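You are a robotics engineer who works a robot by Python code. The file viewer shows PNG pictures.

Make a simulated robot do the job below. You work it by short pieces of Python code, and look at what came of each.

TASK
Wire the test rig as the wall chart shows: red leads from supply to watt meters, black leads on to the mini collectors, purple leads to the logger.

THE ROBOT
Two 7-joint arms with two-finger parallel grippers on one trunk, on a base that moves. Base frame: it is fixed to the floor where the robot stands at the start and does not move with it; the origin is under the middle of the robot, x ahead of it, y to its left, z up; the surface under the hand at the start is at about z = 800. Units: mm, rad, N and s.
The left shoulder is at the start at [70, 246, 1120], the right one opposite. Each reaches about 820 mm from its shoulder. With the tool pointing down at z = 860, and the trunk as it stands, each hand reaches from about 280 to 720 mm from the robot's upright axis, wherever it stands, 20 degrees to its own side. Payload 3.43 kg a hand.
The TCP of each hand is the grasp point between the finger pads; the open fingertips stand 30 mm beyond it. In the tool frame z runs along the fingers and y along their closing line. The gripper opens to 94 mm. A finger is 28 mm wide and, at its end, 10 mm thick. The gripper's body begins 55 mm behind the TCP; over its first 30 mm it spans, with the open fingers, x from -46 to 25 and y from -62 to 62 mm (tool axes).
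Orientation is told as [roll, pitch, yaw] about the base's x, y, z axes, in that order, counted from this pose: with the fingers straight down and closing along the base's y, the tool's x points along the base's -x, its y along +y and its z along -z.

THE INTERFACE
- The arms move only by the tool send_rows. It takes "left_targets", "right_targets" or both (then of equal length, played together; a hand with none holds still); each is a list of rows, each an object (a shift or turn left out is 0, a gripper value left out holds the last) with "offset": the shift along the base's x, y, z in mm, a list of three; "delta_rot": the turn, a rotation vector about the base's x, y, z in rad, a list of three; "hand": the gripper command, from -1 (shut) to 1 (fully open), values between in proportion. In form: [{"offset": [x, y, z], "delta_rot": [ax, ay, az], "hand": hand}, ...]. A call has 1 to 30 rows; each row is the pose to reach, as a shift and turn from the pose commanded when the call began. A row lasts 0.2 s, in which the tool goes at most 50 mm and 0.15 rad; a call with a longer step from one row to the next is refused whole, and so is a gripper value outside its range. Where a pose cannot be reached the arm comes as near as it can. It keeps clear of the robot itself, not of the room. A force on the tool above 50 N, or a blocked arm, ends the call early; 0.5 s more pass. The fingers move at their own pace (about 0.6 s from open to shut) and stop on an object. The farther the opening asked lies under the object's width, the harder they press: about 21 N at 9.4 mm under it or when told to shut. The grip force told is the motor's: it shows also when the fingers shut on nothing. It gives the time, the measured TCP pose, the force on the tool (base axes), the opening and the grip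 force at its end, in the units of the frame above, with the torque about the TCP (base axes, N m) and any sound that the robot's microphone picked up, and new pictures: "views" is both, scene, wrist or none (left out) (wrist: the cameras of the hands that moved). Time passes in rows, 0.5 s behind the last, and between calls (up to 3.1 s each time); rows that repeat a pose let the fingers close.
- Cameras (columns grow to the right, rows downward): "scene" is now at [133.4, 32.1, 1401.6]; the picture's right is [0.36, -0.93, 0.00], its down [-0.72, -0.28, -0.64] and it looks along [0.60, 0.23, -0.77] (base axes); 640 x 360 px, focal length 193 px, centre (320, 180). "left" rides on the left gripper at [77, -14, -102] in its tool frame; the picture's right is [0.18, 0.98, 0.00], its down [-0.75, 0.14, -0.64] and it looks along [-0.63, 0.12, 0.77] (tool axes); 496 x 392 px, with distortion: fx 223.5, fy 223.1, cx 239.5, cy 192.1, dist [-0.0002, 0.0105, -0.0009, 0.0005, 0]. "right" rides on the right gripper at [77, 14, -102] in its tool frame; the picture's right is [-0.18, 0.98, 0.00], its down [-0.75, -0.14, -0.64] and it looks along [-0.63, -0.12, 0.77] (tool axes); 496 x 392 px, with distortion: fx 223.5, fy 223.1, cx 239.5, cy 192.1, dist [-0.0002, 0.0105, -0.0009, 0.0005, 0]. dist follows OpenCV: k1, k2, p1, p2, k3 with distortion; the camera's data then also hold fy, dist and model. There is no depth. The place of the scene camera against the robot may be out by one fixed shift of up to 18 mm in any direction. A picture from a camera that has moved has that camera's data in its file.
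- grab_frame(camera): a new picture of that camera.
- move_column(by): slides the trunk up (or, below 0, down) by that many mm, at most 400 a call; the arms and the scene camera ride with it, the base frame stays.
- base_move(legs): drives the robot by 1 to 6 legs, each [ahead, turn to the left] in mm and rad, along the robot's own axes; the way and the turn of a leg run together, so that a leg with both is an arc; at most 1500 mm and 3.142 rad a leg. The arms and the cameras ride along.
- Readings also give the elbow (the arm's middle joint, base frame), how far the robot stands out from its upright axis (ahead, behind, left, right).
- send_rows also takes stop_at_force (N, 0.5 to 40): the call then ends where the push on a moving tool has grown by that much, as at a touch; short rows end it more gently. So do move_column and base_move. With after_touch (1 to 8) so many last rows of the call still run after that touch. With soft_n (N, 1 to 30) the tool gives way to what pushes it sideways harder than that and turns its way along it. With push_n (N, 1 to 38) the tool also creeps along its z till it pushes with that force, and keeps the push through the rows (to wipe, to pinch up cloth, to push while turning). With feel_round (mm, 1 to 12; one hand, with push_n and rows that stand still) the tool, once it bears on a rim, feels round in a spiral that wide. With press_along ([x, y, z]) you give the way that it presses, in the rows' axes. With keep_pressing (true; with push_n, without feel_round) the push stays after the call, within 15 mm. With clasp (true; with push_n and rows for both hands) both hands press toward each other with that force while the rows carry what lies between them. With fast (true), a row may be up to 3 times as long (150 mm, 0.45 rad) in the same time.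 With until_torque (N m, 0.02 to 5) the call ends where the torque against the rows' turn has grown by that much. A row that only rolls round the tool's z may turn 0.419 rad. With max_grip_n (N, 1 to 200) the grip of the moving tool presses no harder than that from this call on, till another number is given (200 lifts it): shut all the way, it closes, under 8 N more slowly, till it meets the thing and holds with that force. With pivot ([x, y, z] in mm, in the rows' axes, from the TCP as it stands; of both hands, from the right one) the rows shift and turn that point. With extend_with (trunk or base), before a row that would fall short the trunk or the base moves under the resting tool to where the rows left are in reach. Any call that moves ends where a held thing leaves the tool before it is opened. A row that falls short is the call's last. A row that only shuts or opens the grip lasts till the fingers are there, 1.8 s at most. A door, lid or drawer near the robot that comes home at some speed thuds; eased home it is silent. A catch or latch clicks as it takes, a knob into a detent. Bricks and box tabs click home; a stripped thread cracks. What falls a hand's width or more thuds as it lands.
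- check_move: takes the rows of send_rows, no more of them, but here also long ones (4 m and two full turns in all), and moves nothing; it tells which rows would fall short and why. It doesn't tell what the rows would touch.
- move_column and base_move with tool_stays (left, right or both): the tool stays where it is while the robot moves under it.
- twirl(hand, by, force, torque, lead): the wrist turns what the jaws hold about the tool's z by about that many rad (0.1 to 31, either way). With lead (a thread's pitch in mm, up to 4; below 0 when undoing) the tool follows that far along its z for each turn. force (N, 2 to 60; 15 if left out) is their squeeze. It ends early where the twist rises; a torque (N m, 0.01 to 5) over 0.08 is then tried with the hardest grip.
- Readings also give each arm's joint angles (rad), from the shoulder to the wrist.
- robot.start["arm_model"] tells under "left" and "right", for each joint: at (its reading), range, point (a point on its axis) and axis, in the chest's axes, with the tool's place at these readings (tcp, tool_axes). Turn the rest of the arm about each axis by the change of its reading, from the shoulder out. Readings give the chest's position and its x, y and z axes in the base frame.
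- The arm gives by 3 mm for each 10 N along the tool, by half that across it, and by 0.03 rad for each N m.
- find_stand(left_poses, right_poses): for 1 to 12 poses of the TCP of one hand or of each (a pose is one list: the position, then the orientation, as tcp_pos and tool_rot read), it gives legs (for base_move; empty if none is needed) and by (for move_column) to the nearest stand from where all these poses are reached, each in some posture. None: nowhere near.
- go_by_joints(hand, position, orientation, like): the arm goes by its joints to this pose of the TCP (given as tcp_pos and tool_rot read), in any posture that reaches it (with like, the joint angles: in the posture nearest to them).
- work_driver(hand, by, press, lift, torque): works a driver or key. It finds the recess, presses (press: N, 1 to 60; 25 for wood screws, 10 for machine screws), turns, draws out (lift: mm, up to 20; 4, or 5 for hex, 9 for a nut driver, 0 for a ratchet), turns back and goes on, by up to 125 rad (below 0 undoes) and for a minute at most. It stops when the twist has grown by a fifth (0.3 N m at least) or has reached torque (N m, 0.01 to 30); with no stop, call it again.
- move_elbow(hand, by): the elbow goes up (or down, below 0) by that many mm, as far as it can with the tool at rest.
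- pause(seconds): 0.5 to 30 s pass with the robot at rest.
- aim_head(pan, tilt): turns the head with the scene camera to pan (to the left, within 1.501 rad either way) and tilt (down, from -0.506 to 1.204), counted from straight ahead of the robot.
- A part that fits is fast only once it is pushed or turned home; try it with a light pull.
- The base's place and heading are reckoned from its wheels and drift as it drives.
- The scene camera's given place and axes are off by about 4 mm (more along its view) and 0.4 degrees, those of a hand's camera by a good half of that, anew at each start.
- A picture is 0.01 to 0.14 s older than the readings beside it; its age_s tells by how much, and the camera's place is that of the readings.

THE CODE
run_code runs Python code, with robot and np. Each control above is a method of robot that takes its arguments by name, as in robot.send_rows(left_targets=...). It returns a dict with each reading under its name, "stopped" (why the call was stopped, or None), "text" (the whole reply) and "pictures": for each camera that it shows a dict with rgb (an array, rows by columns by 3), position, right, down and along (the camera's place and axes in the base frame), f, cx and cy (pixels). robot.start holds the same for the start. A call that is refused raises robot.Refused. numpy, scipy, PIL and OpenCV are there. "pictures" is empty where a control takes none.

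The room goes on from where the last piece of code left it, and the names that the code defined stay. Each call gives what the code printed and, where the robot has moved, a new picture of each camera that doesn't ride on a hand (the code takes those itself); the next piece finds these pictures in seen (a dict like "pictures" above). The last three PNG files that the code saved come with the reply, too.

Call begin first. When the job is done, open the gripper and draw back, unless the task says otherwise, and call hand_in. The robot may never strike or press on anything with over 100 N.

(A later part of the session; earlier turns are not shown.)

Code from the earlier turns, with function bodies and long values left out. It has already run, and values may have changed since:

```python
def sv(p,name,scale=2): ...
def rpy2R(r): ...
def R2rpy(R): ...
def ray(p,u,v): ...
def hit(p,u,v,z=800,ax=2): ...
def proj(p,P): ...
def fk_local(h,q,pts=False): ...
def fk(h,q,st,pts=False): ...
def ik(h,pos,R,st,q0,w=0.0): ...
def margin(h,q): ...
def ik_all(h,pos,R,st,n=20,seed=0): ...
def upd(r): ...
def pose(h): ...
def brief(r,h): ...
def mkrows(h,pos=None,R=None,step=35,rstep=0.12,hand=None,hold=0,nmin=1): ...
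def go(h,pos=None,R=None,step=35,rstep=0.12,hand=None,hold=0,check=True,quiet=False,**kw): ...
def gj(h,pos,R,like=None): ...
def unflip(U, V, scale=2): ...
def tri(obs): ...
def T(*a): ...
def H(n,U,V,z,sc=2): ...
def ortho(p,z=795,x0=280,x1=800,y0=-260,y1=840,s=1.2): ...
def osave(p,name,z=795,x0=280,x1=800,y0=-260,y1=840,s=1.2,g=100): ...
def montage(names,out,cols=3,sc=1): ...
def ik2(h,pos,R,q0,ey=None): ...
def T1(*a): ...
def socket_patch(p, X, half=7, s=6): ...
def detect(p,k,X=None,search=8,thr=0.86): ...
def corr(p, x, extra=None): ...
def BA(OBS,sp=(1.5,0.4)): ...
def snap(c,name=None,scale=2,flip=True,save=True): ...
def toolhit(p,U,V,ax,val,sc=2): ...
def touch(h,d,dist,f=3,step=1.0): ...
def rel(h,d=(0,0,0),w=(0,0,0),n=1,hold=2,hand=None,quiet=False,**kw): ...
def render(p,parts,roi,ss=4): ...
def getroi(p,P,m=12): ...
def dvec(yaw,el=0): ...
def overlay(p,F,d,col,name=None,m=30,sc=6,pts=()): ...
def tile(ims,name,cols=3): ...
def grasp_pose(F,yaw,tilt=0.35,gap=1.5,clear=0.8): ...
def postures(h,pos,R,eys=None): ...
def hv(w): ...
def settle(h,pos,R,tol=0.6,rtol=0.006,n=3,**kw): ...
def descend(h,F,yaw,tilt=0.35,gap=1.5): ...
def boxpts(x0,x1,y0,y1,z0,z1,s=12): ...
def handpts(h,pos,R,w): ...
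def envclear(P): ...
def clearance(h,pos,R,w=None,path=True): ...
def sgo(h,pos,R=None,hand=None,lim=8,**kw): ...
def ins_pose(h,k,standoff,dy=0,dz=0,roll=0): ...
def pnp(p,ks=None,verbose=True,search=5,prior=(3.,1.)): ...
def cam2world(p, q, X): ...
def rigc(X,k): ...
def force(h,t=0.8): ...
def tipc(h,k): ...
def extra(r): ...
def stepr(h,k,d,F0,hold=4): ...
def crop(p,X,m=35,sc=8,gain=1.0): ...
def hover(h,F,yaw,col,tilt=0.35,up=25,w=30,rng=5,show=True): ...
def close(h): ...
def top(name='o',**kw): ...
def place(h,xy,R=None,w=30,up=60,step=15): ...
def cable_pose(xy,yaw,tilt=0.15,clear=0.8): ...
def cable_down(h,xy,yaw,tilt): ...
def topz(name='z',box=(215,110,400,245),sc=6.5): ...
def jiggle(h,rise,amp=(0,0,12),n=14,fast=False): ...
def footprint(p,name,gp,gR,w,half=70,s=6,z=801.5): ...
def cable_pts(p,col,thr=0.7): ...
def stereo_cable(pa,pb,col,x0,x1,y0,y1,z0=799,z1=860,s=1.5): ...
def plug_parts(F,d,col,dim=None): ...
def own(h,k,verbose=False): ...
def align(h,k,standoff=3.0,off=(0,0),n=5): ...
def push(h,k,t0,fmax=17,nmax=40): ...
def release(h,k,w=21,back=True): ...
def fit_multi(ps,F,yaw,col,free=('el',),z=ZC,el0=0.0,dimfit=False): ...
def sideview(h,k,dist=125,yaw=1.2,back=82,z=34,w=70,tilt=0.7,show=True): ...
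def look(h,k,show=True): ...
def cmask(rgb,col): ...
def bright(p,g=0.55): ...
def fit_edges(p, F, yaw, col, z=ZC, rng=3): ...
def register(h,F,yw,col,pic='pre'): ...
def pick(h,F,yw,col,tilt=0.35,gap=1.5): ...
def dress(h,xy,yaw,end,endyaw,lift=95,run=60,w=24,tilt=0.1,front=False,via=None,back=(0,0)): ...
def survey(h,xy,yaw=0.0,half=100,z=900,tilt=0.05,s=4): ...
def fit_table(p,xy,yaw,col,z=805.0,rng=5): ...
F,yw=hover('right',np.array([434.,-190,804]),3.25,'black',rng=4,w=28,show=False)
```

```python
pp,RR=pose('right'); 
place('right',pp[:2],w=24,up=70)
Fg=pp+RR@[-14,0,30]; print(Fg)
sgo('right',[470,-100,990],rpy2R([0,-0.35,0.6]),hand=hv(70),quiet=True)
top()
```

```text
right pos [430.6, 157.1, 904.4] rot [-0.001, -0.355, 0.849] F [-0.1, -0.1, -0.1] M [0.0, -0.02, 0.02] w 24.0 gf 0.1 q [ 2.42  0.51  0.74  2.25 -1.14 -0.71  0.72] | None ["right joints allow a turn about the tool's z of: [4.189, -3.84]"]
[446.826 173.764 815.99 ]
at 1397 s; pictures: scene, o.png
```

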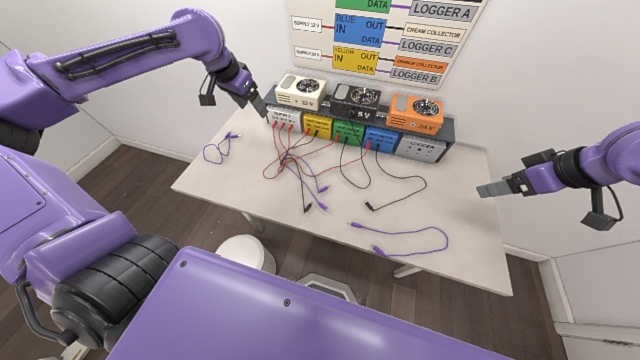

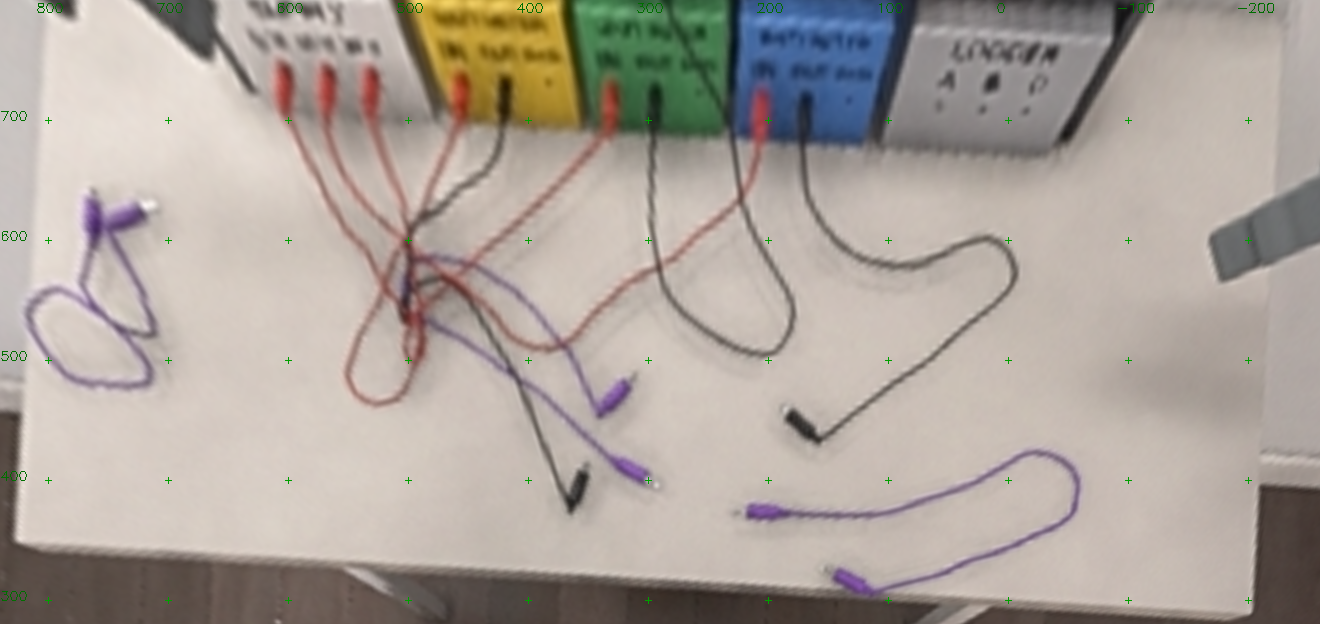

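```python
sgo('left',[450,330,980],rpy2R([0,-0.35,0.3]),hand=hv(30),quiet=True)
F,yw=hover('left',np.array([446.,173.,804]),0.85,'black',w=26)
```

```text
left pos [424.4, 156.7, 860.7] rot [0.001, -0.348, 0.848] F [-0.1, 0.7, 0.2] M [0.02, 0.0, 0.0] w 25.7 gf 0.1 q [ 2.28 -0.3   0.9   1.66 -0.65 -1.25  2.77] | None ["left joints allow a turn about the tool's z of: [6.283, 0.0]"]
fit [446.271 173.118 804.   ] 0.826 0.73
at 1402 s; pictures: scene, hov.png, fit.png
```

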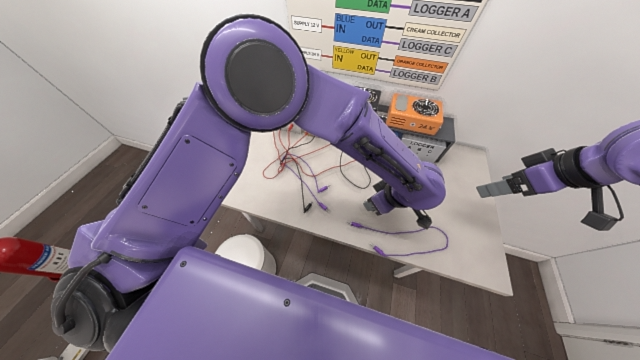

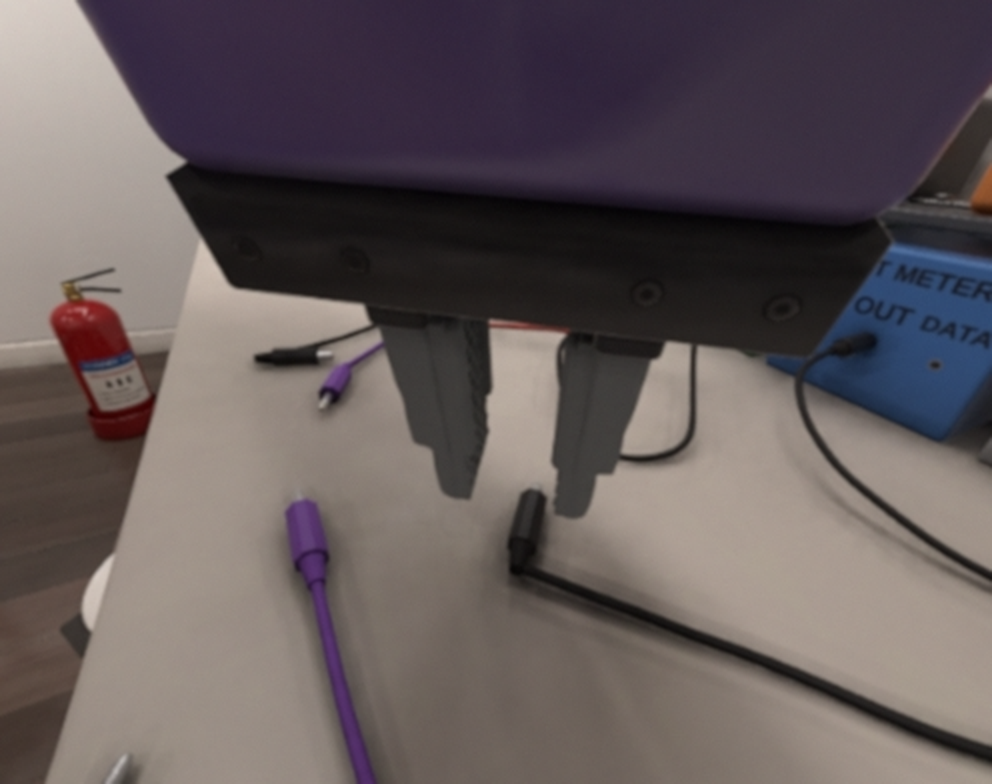

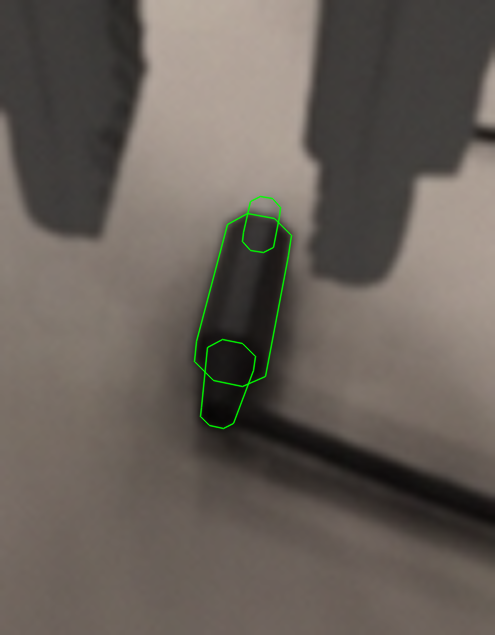

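```python
pick('left',F,yw,'black',gap=2.0)
```

```text
err [ 0.162 -0.107  0.818]
left pos [429.8, 154.5, 833.2] rot [0.003, -0.346, 0.823] F [-0.3, 0.7, 0.7] M [-0.01, 0.01, -0.02] w 25.7 gf 0.0 q [ 2.17 -0.31  0.89  1.62 -0.75 -1.26  2.8 ] | stopped in row 12 (left hand): the force on the tool changed by as much as was asked; the commanded pose now lies on the row's line, as far along as the tool got ["left joints allow a turn about the tool's z of: [6.283, 0.0]", "stopped in row 12 (left hand): the force on the tool changed by as much as was asked; the commanded pose now lies on the row's line, as far along as the tool got"]
corner z 800.2300972676993 xy err [0.762 0.093]
grip 10.1 20.9 [0.5, 0.2, -0.1]
plug in tool [-14.474  -0.023  36.013] [-0.941 -0.012  0.339] 0.7 gap 2.5
at 1409 s; pictures: scene, grip.png
```

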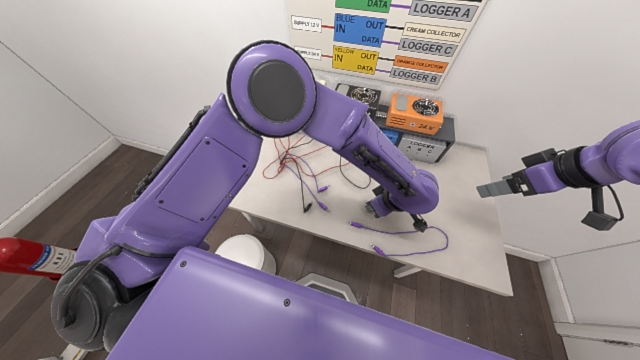

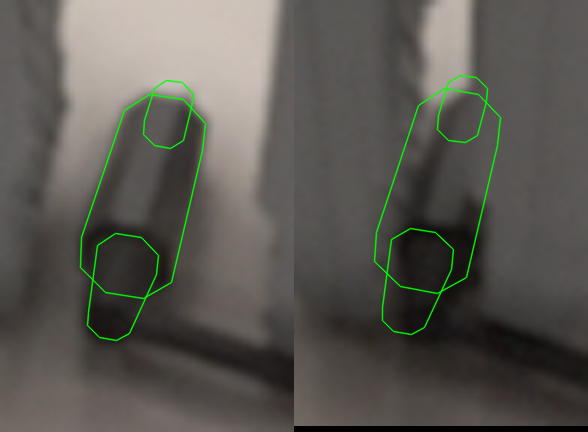

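```python
h='left';k='cream'
rel(h,[0,0,110],n=8,quiet=True,hold=0)
ip,iR=ins_pose(h,k,50); print(ip)
sgo(h,[490,260,1010],rpy2R([0,-0.35,0.5]),step=20,quiet=True,stop_at_force=3)
p=snap('right','h1')
r=sgo(h,[560,420,1000],rpy2R([0,-0.35,0.1]),step=20,stop_at_force=3)
top()
```

```text
[623.818 487.196 965.48 ]
left pos [558.3, 417.7, 999.9] rot [-0.005, -0.349, 0.105] F [0.0, 0.7, 0.0] M [-0.01, 0.0, 0.03] w 10.1 gf 21.5 q [ 2.31  0.83  0.98  1.94 -1.02 -1.48  1.59] | None ["left joints allow a turn about the tool's z of: [4.712, -2.793]"]
at 1425 s; pictures: scene, h1.png, o.png
```

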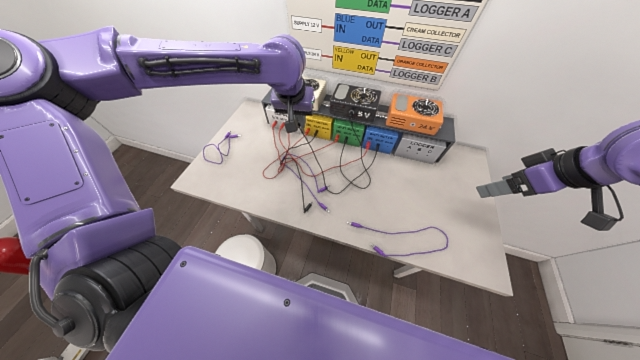

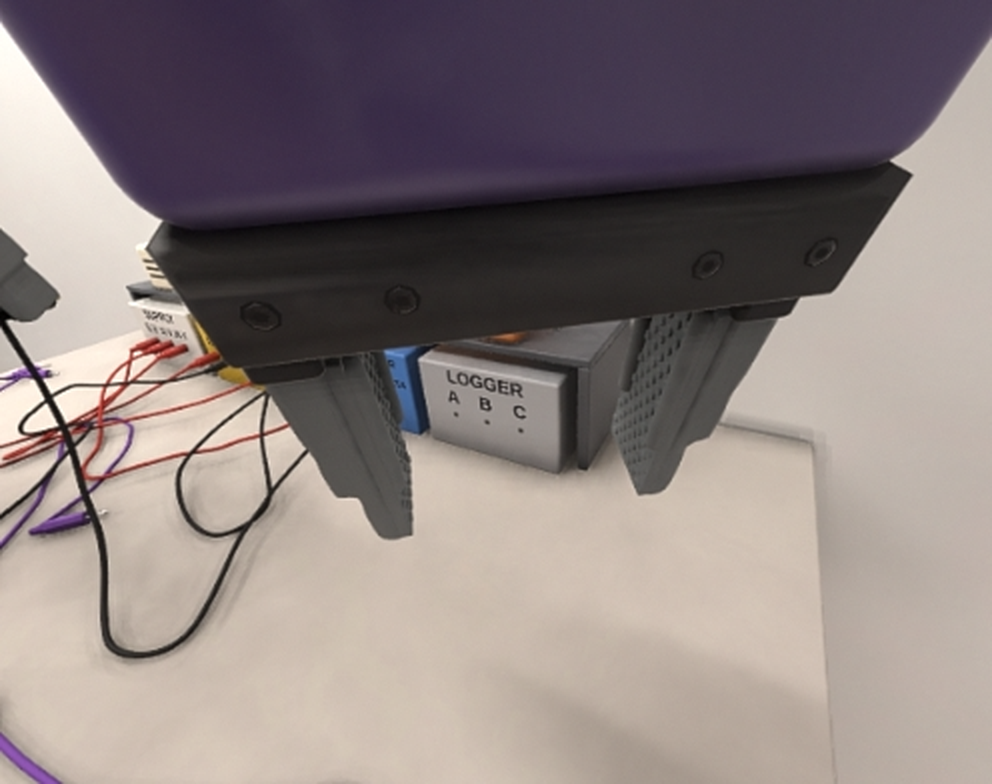

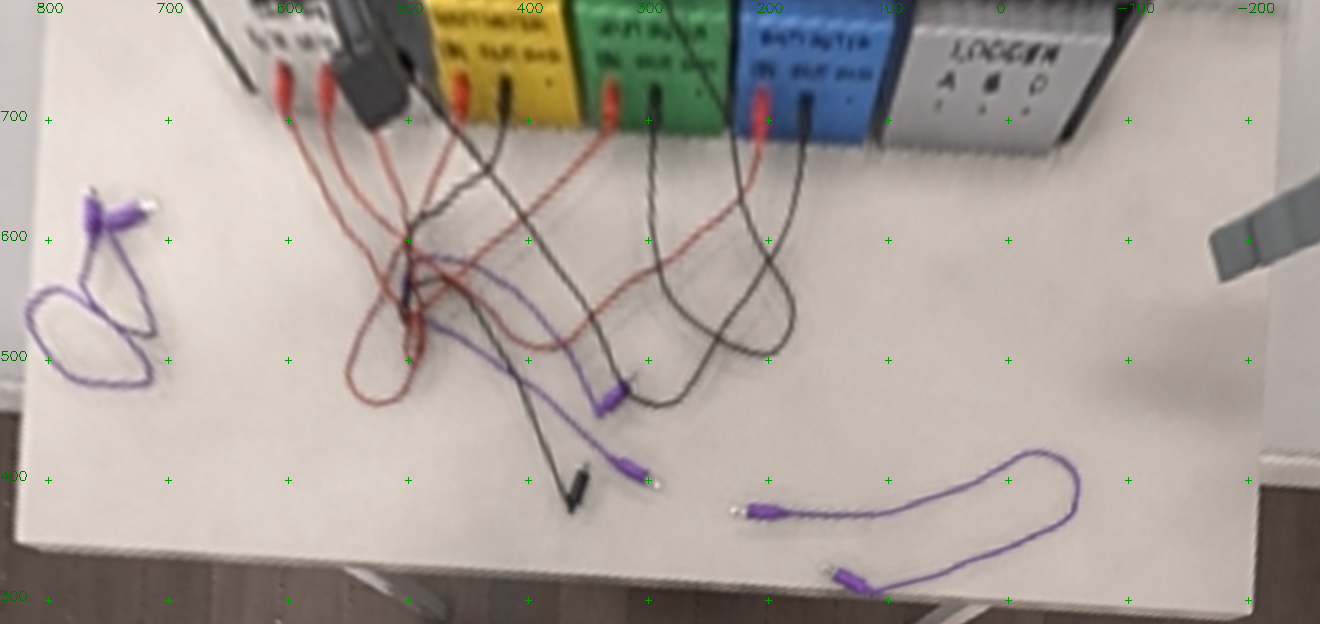

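```python
r=sgo(h,ip+[0,0,15],iR,step=20,quiet=True,stop_at_force=3)
ip,iR=ins_pose(h,k,12); r=sgo(h,ip,iR,step=12,hold=2,stop_at_force=3)
print(own(h,k,verbose=True),tipc(h,k))
p=snap('left','h1'); 
top()
```

```text
left pos [662.4, 485.0, 965.6] rot [0.002, -0.352, -0.061] F [0.2, 0.6, -0.1] M [0.03, 0.01, 0.0] w 10.1 gf 20.5 q [ 2.06  0.82  1.05  1.53 -1.06 -1.36  1.04] | None ["left joints allow a turn about the tool's z of: [4.189, -3.142]"]
pnp left ['yD'] [ 2.49 -0.36  0.91  0.05 -1.35 -0.48] max px 0.01
[-12.479  -0.372  -0.961] [-11.181  -0.058   0.334]
at 1432 s; pictures: scene, h1.png, o.png
```

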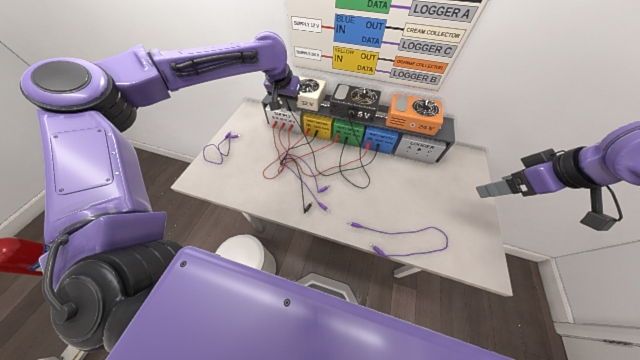

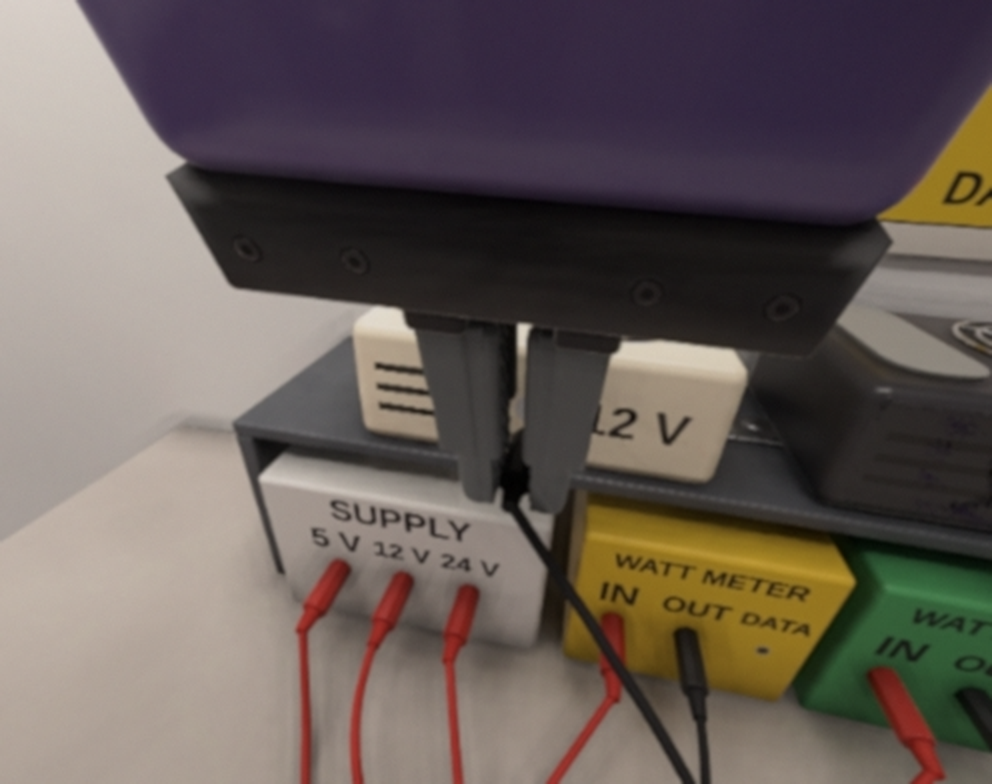

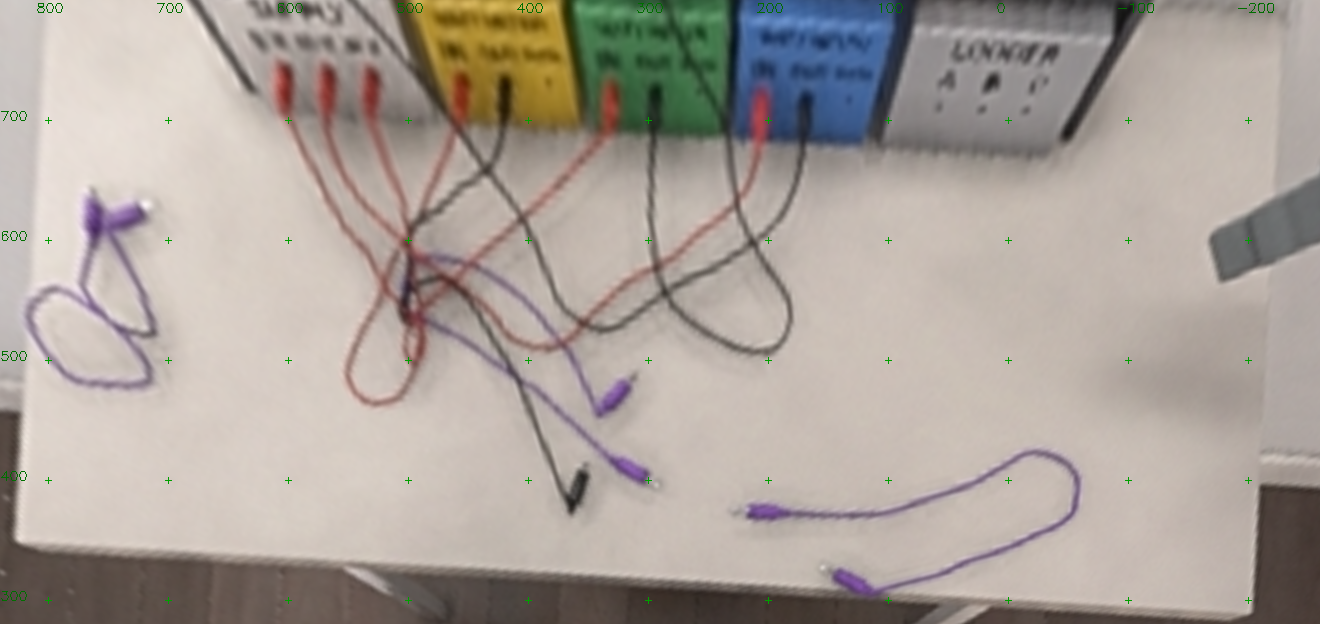

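```python
sgo('right',[560,150,1030],rpy2R([0,-0.6,1.1]),hand=hv(70),quiet=True)
sideview(h,k,dist=135,z=45)
```

```text
pnp left ['yD'] [ 2.35 -0.18  0.98  0.12 -1.3  -0.41] max px 0.01
pnp right ['yD', 'cream'] [-0.43  1.4   1.24  1.   -0.03  1.35] max px 0.01
own [-12.593  -0.453  -0.61 ] arm [-11.369  -0.269   0.634]
at 1437 s; pictures: scene, side.png, m.png
```

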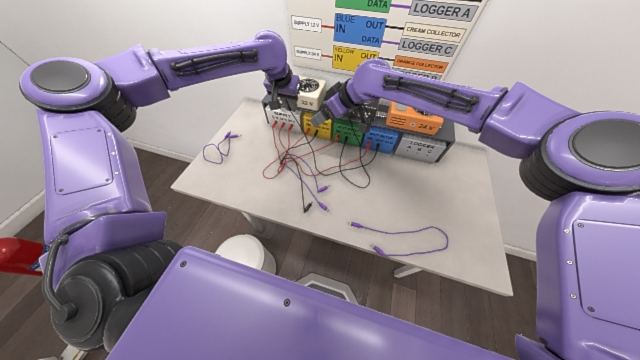

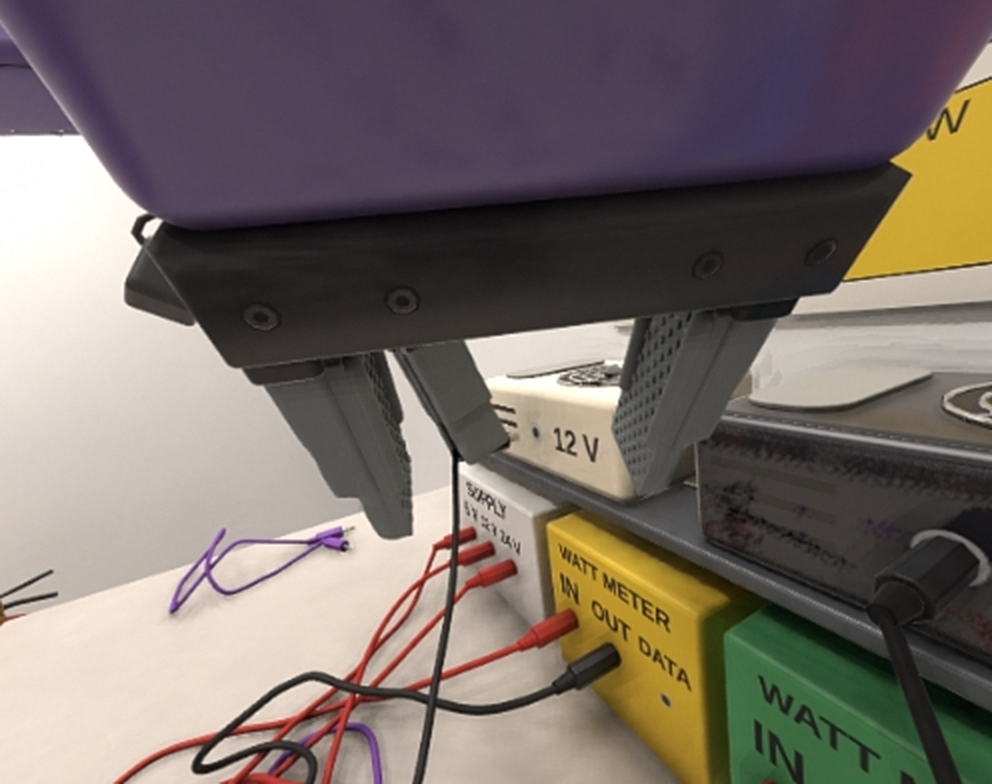

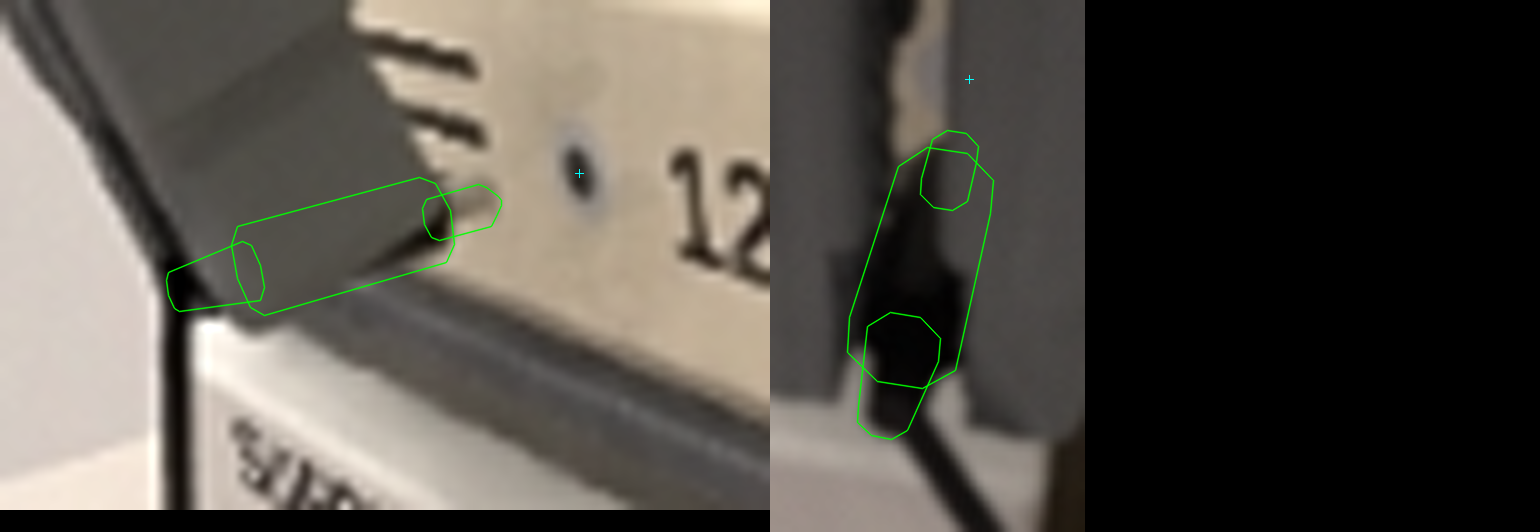

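```python
t=align(h,k,off=(0,-0.6),n=3); look(h,k); ok=push(h,k,own(h,k))
if ok: release(h,k,w=20)
p=snap('right','h1')
```

```text
pnp left ['yD'] [ 2.33 -0.16  0.99  0.13 -1.29 -0.41] max px 0.01
own [-12.59  -0.45  -0.63] arm [-11.37  -0.27   0.63]
own [-3.48 -1.32  0.07] arm [-2.33 -0.66  0.83]
own [-2.78  1.97 -0.96] arm [-1.84  1.28  0.23]
pnp left ['yD'] [ 2.23 -0.47  0.78  0.   -1.1  -0.51] max px 0.01
pnp right ['yD', 'cream'] [-0.2   1.42  1.12  0.94 -0.11  1.63] max px 0.01
own [-1.703 -1.088 -0.967] arm [-0.524 -0.752  0.034]
-1.8,-1.0,-0.9:f0.3,-0.2,-0.1 | -0.2,-1.7,-1.1:f0.1,0.1,-0.1 | 0.2,-1.3,-1.0:f0.2,-0.4,0.0 | 2.6,0.7,-1.1:f-0.4,-0.9,-0.6 | 2.0,-0.1,-0.8:f-1.1,-0.0,0.1 | 1.7,-0.5,-0.2:f-2.3,-0.8,-1.1 | 2.7,-0.8,-1.4:f-3.6,0.2,-0.7 | 4.2,-0.8,-0.8:f-4.4,0.2,1.0 | 4.6,-0.9,-0.8:f-5.2,-0.1,-0.2 | 4.8,-0.3,-2.1:f-7.2,-0.7,-0.8 | 5.2,-0.2,-2.0:f-8.4,0.1,-0.5 | 5.9,-0.2,-1.0:f-9.9,0.8,-0.8 | 6.2,-0.2,-0.9:f-10.3,1.0,0.2 | 9.7,0.3,-1.9:f-8.0,0.7,0.3['heard: snap'] | 10.0,0.4,-1.9:f-7.7,0.7,0.3 | 9.6,-0.8,-0.7:f-8.3,-0.5,0.0 | 9.7,-0.9,-0.8:f-9.6,-0.4,-0.2 | 9.6,-0.8,-0.8:f-11.0,-0.1,-0.2 | 9.6,-0.9,-0.8:f-13.7,0.1,-0.5 | 9.6,-0.9,-0.7:f-16.0,0.2,-0.4
own now [ 9.5  -0.53 -1.02] snap True w 10.1
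pull test 10.9:f-9.8,-0.0,-0.1 | 10.9:f0.0,1.7,1.9 | 10.8:f4.1,0.8,1.5 | 10.9:f-1.4
at 1471 s; pictures: scene, side.png, m.png, h1.png
```

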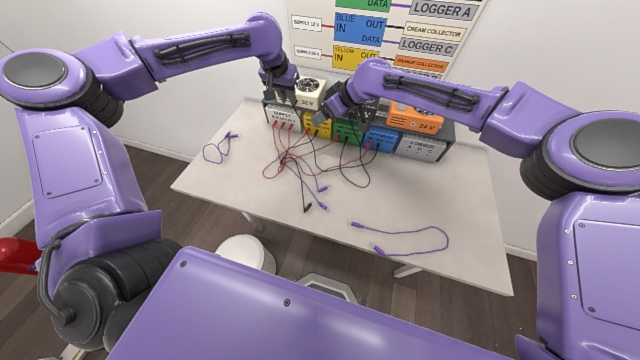

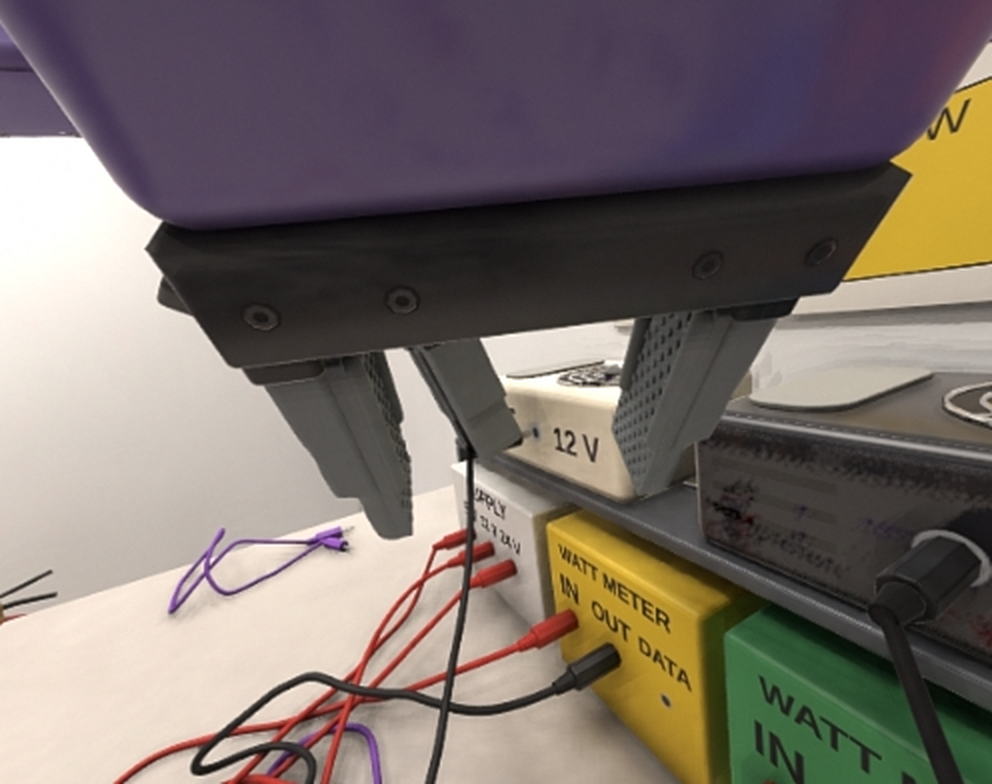

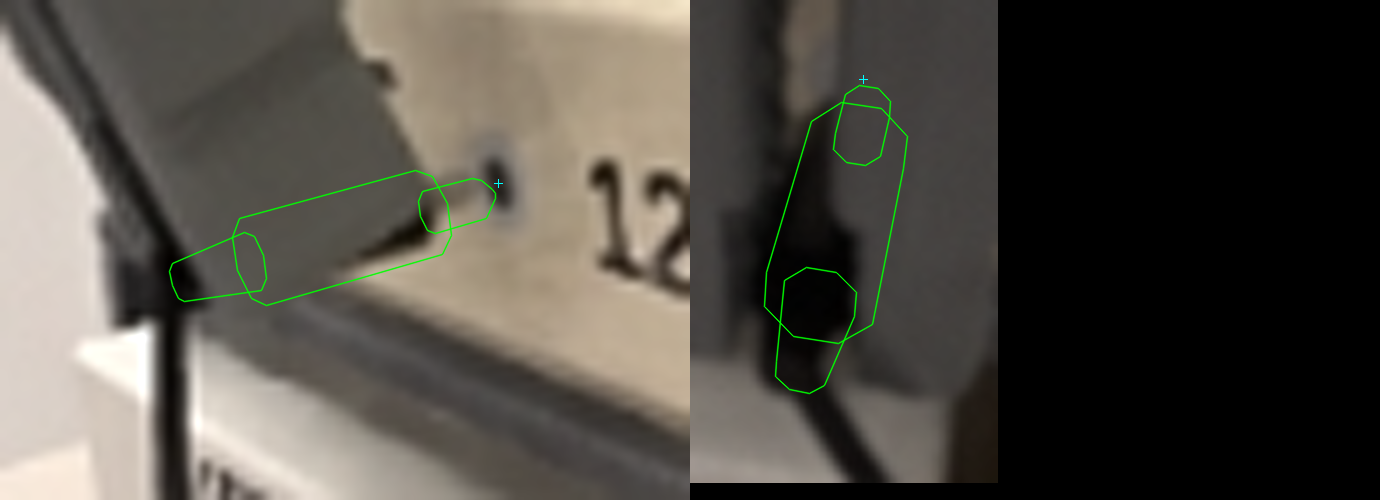

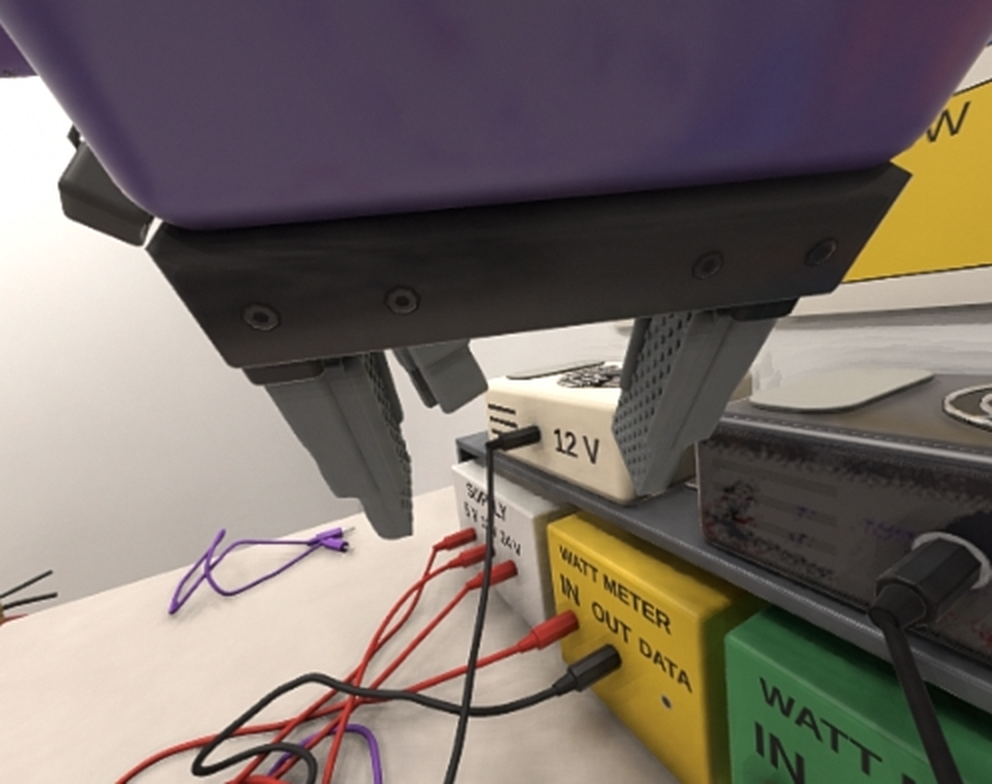

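```python
sgo('left',[540,640,1040],rpy2R([0,-0.3,-0.3]),hand=hv(70),quiet=True)
sgo('right',[500,330,990],rpy2R([0,-0.3,0.6]),quiet=True)
p=survey('right',(470,400),yaw=0.6,half=130,z=930)
snap('right','h1');
```

```text
at 1477 s; pictures: scene, o.png, h1.png
```

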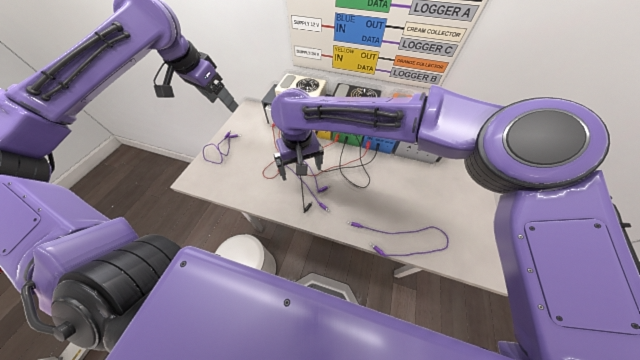

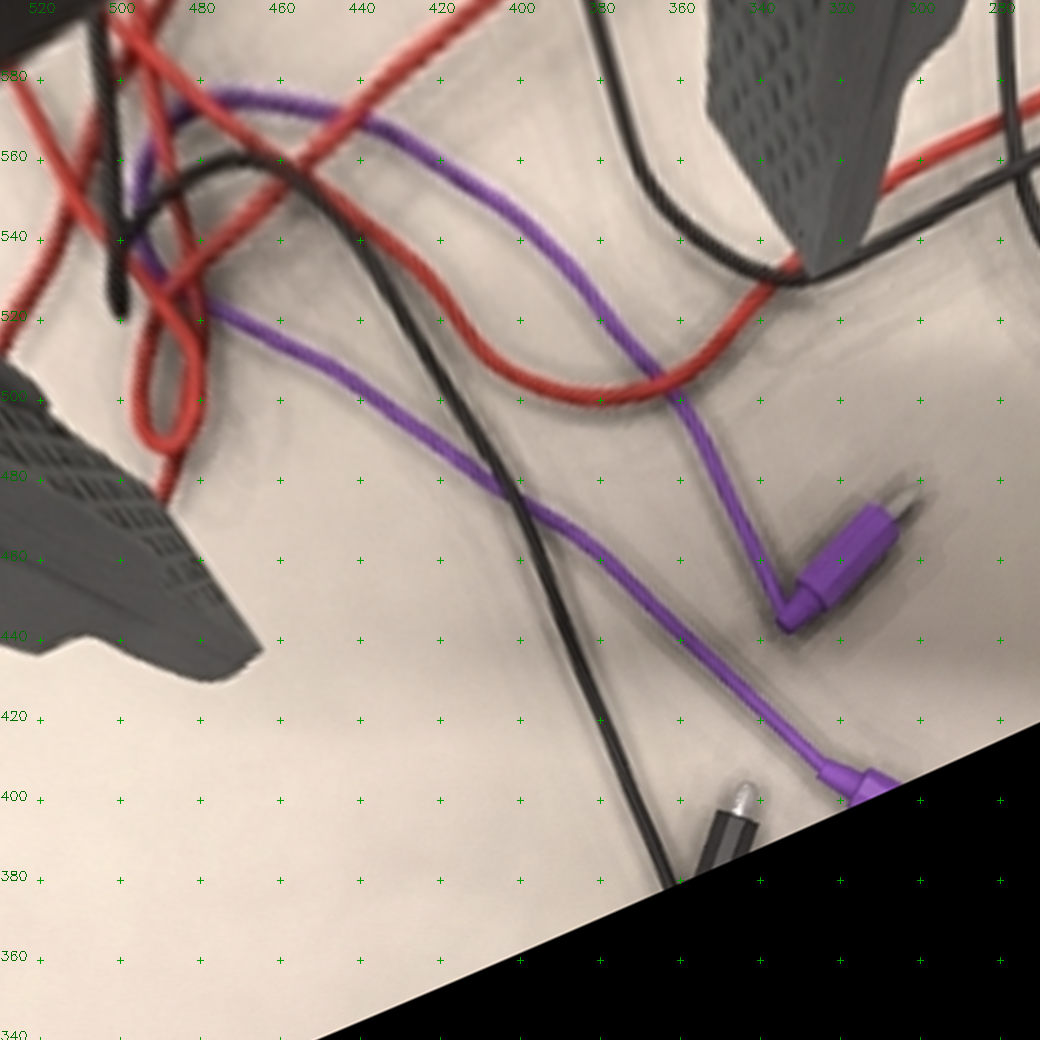

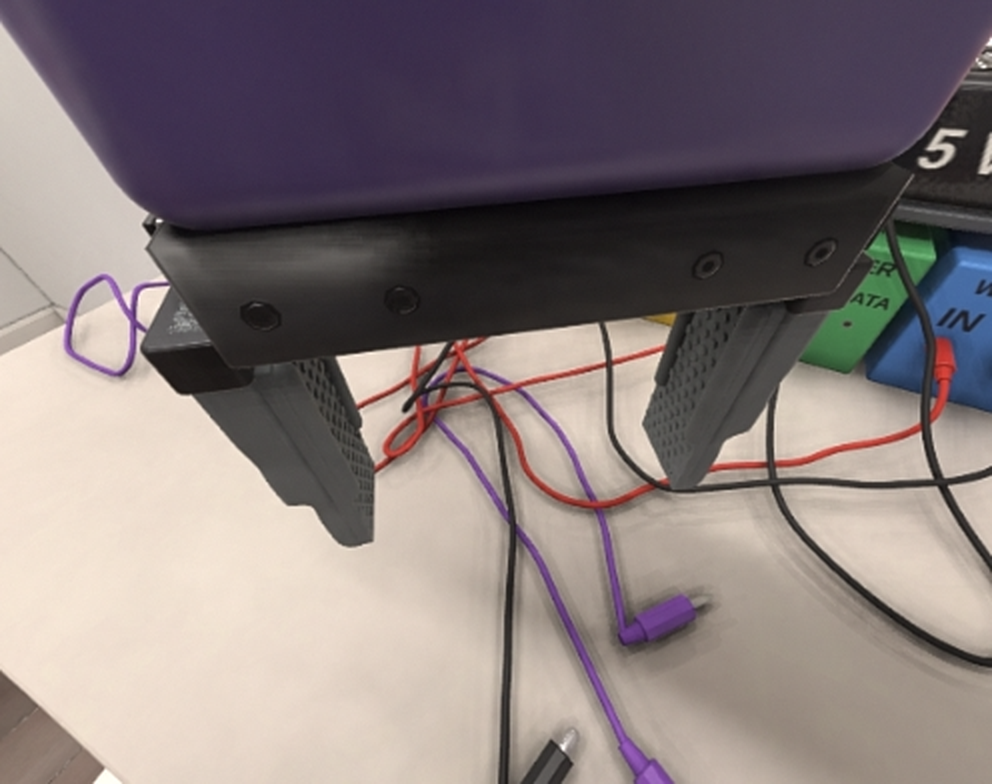

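```python
gp,gR=cable_pose((428,383),0.39,0.1)
sgo('right',gp+[0,0,40],gR,hand=hv(20),hold=2,quiet=True)
p=snap('right','h1'); osave(p,'o',z=802,x0=370,x1=490,y0=320,y1=440,s=7,g=10); footprint(p,'o',gp,gR,20)
```

```text
at 1479 s; pictures: scene, h1.png, o.png
```

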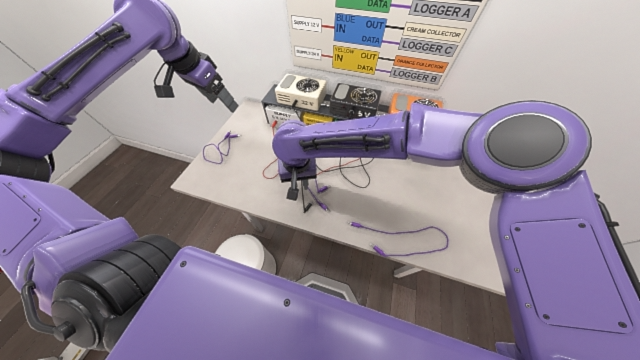

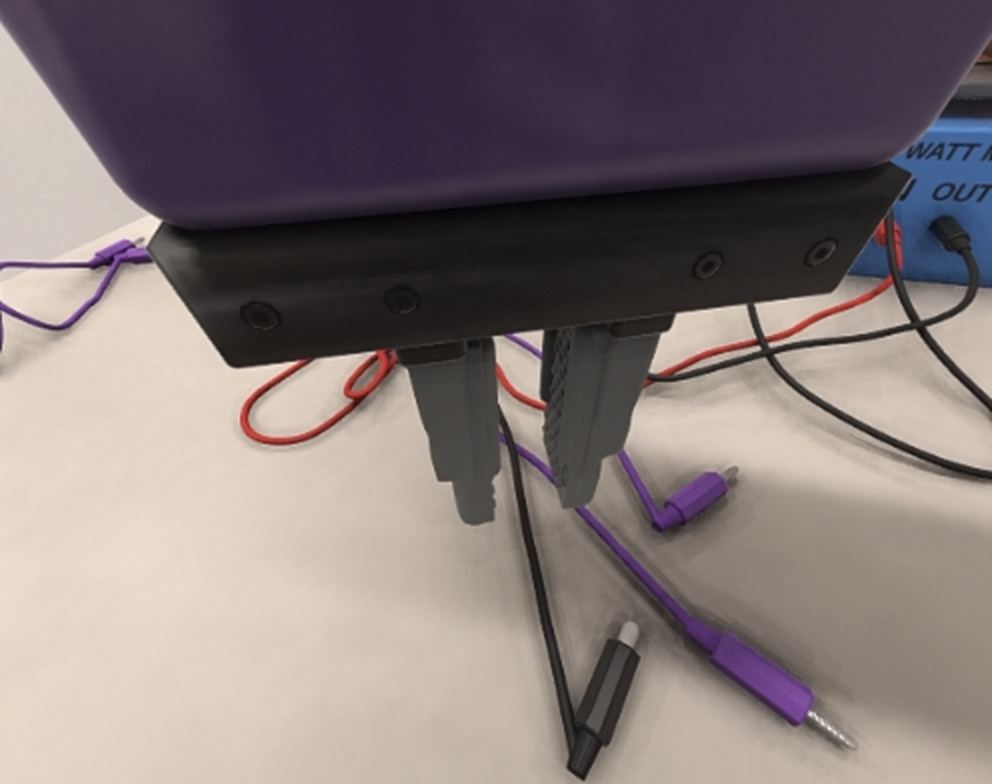

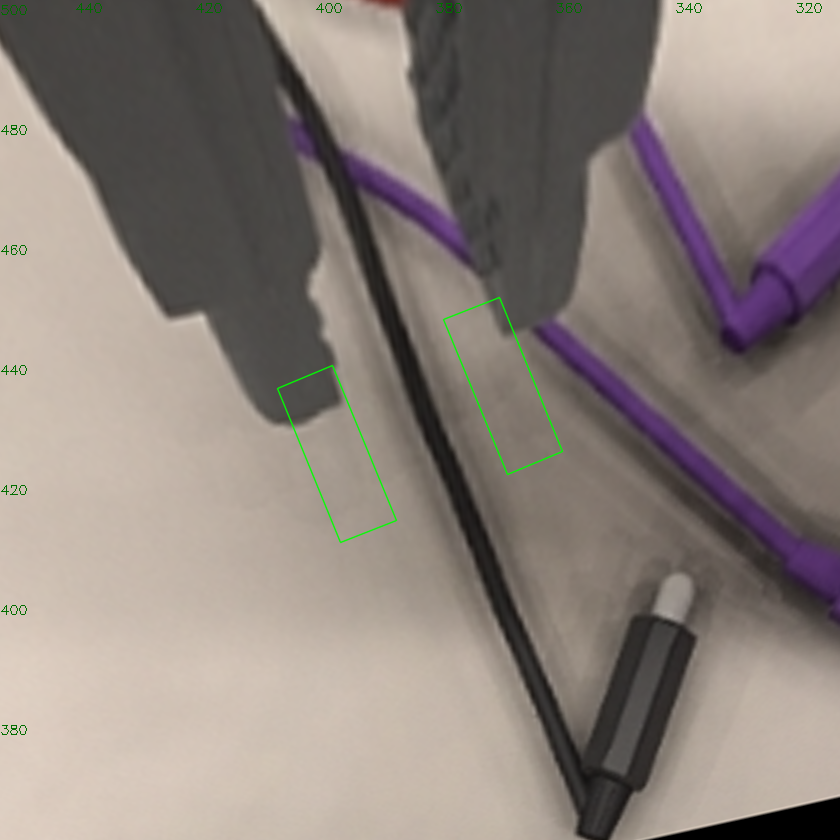

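```python
dress('right',(423,381),0.39,(455,135),1.9,lift=100,run=60,w=19,via=(440,250))
sgo('right',[440,-60,960],rpy2R([0,-0.3,1.0]),quiet=True)
top()
```

```text
low z 800.6851529418014 [ 1.289  0.326 -0.148]
grip 3.5 21.6 [-0.9, -0.1, 0.4]
at 1515 s; pictures: scene, o.png
```

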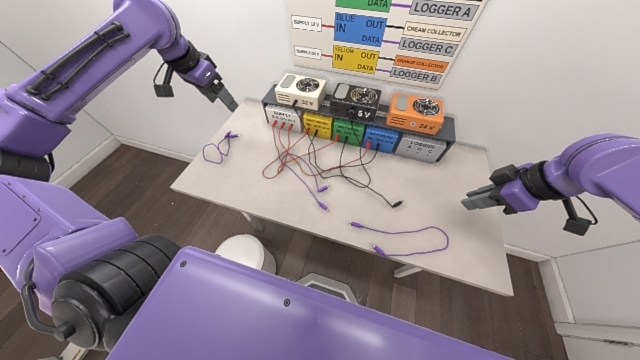

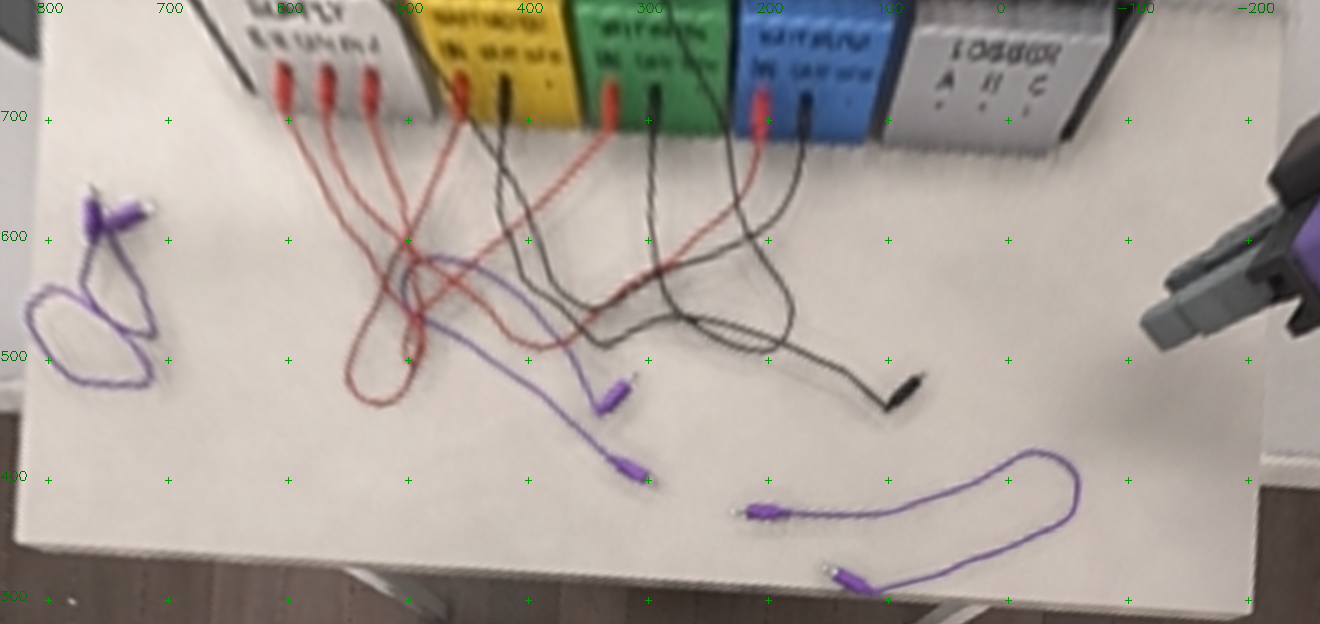

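```python
sgo('right',[450,60,930],rpy2R([0,-0.35,-0.3]),hand=hv(26),quiet=True)
F,yw=hover('right',np.array([475.,71.,804]),-0.8,'black',w=26,rng=8)
```

```text
right pos [459.7, 90.4, 858.2] rot [-0.003, -0.346, -0.799] F [0.8, 0.2, 0.6] M [0.02, 0.01, 0.01] w 26.4 gf 0.1 q [ 1.9   0.6   1.1   2.09 -1.25 -1.68  2.75] | None ["right joints allow a turn about the tool's z of: [0.349, -5.934]"]
fit [473.736  70.412 804.   ] -0.795 0.7
at 1520 s; pictures: scene, hov.png, fit.png
```

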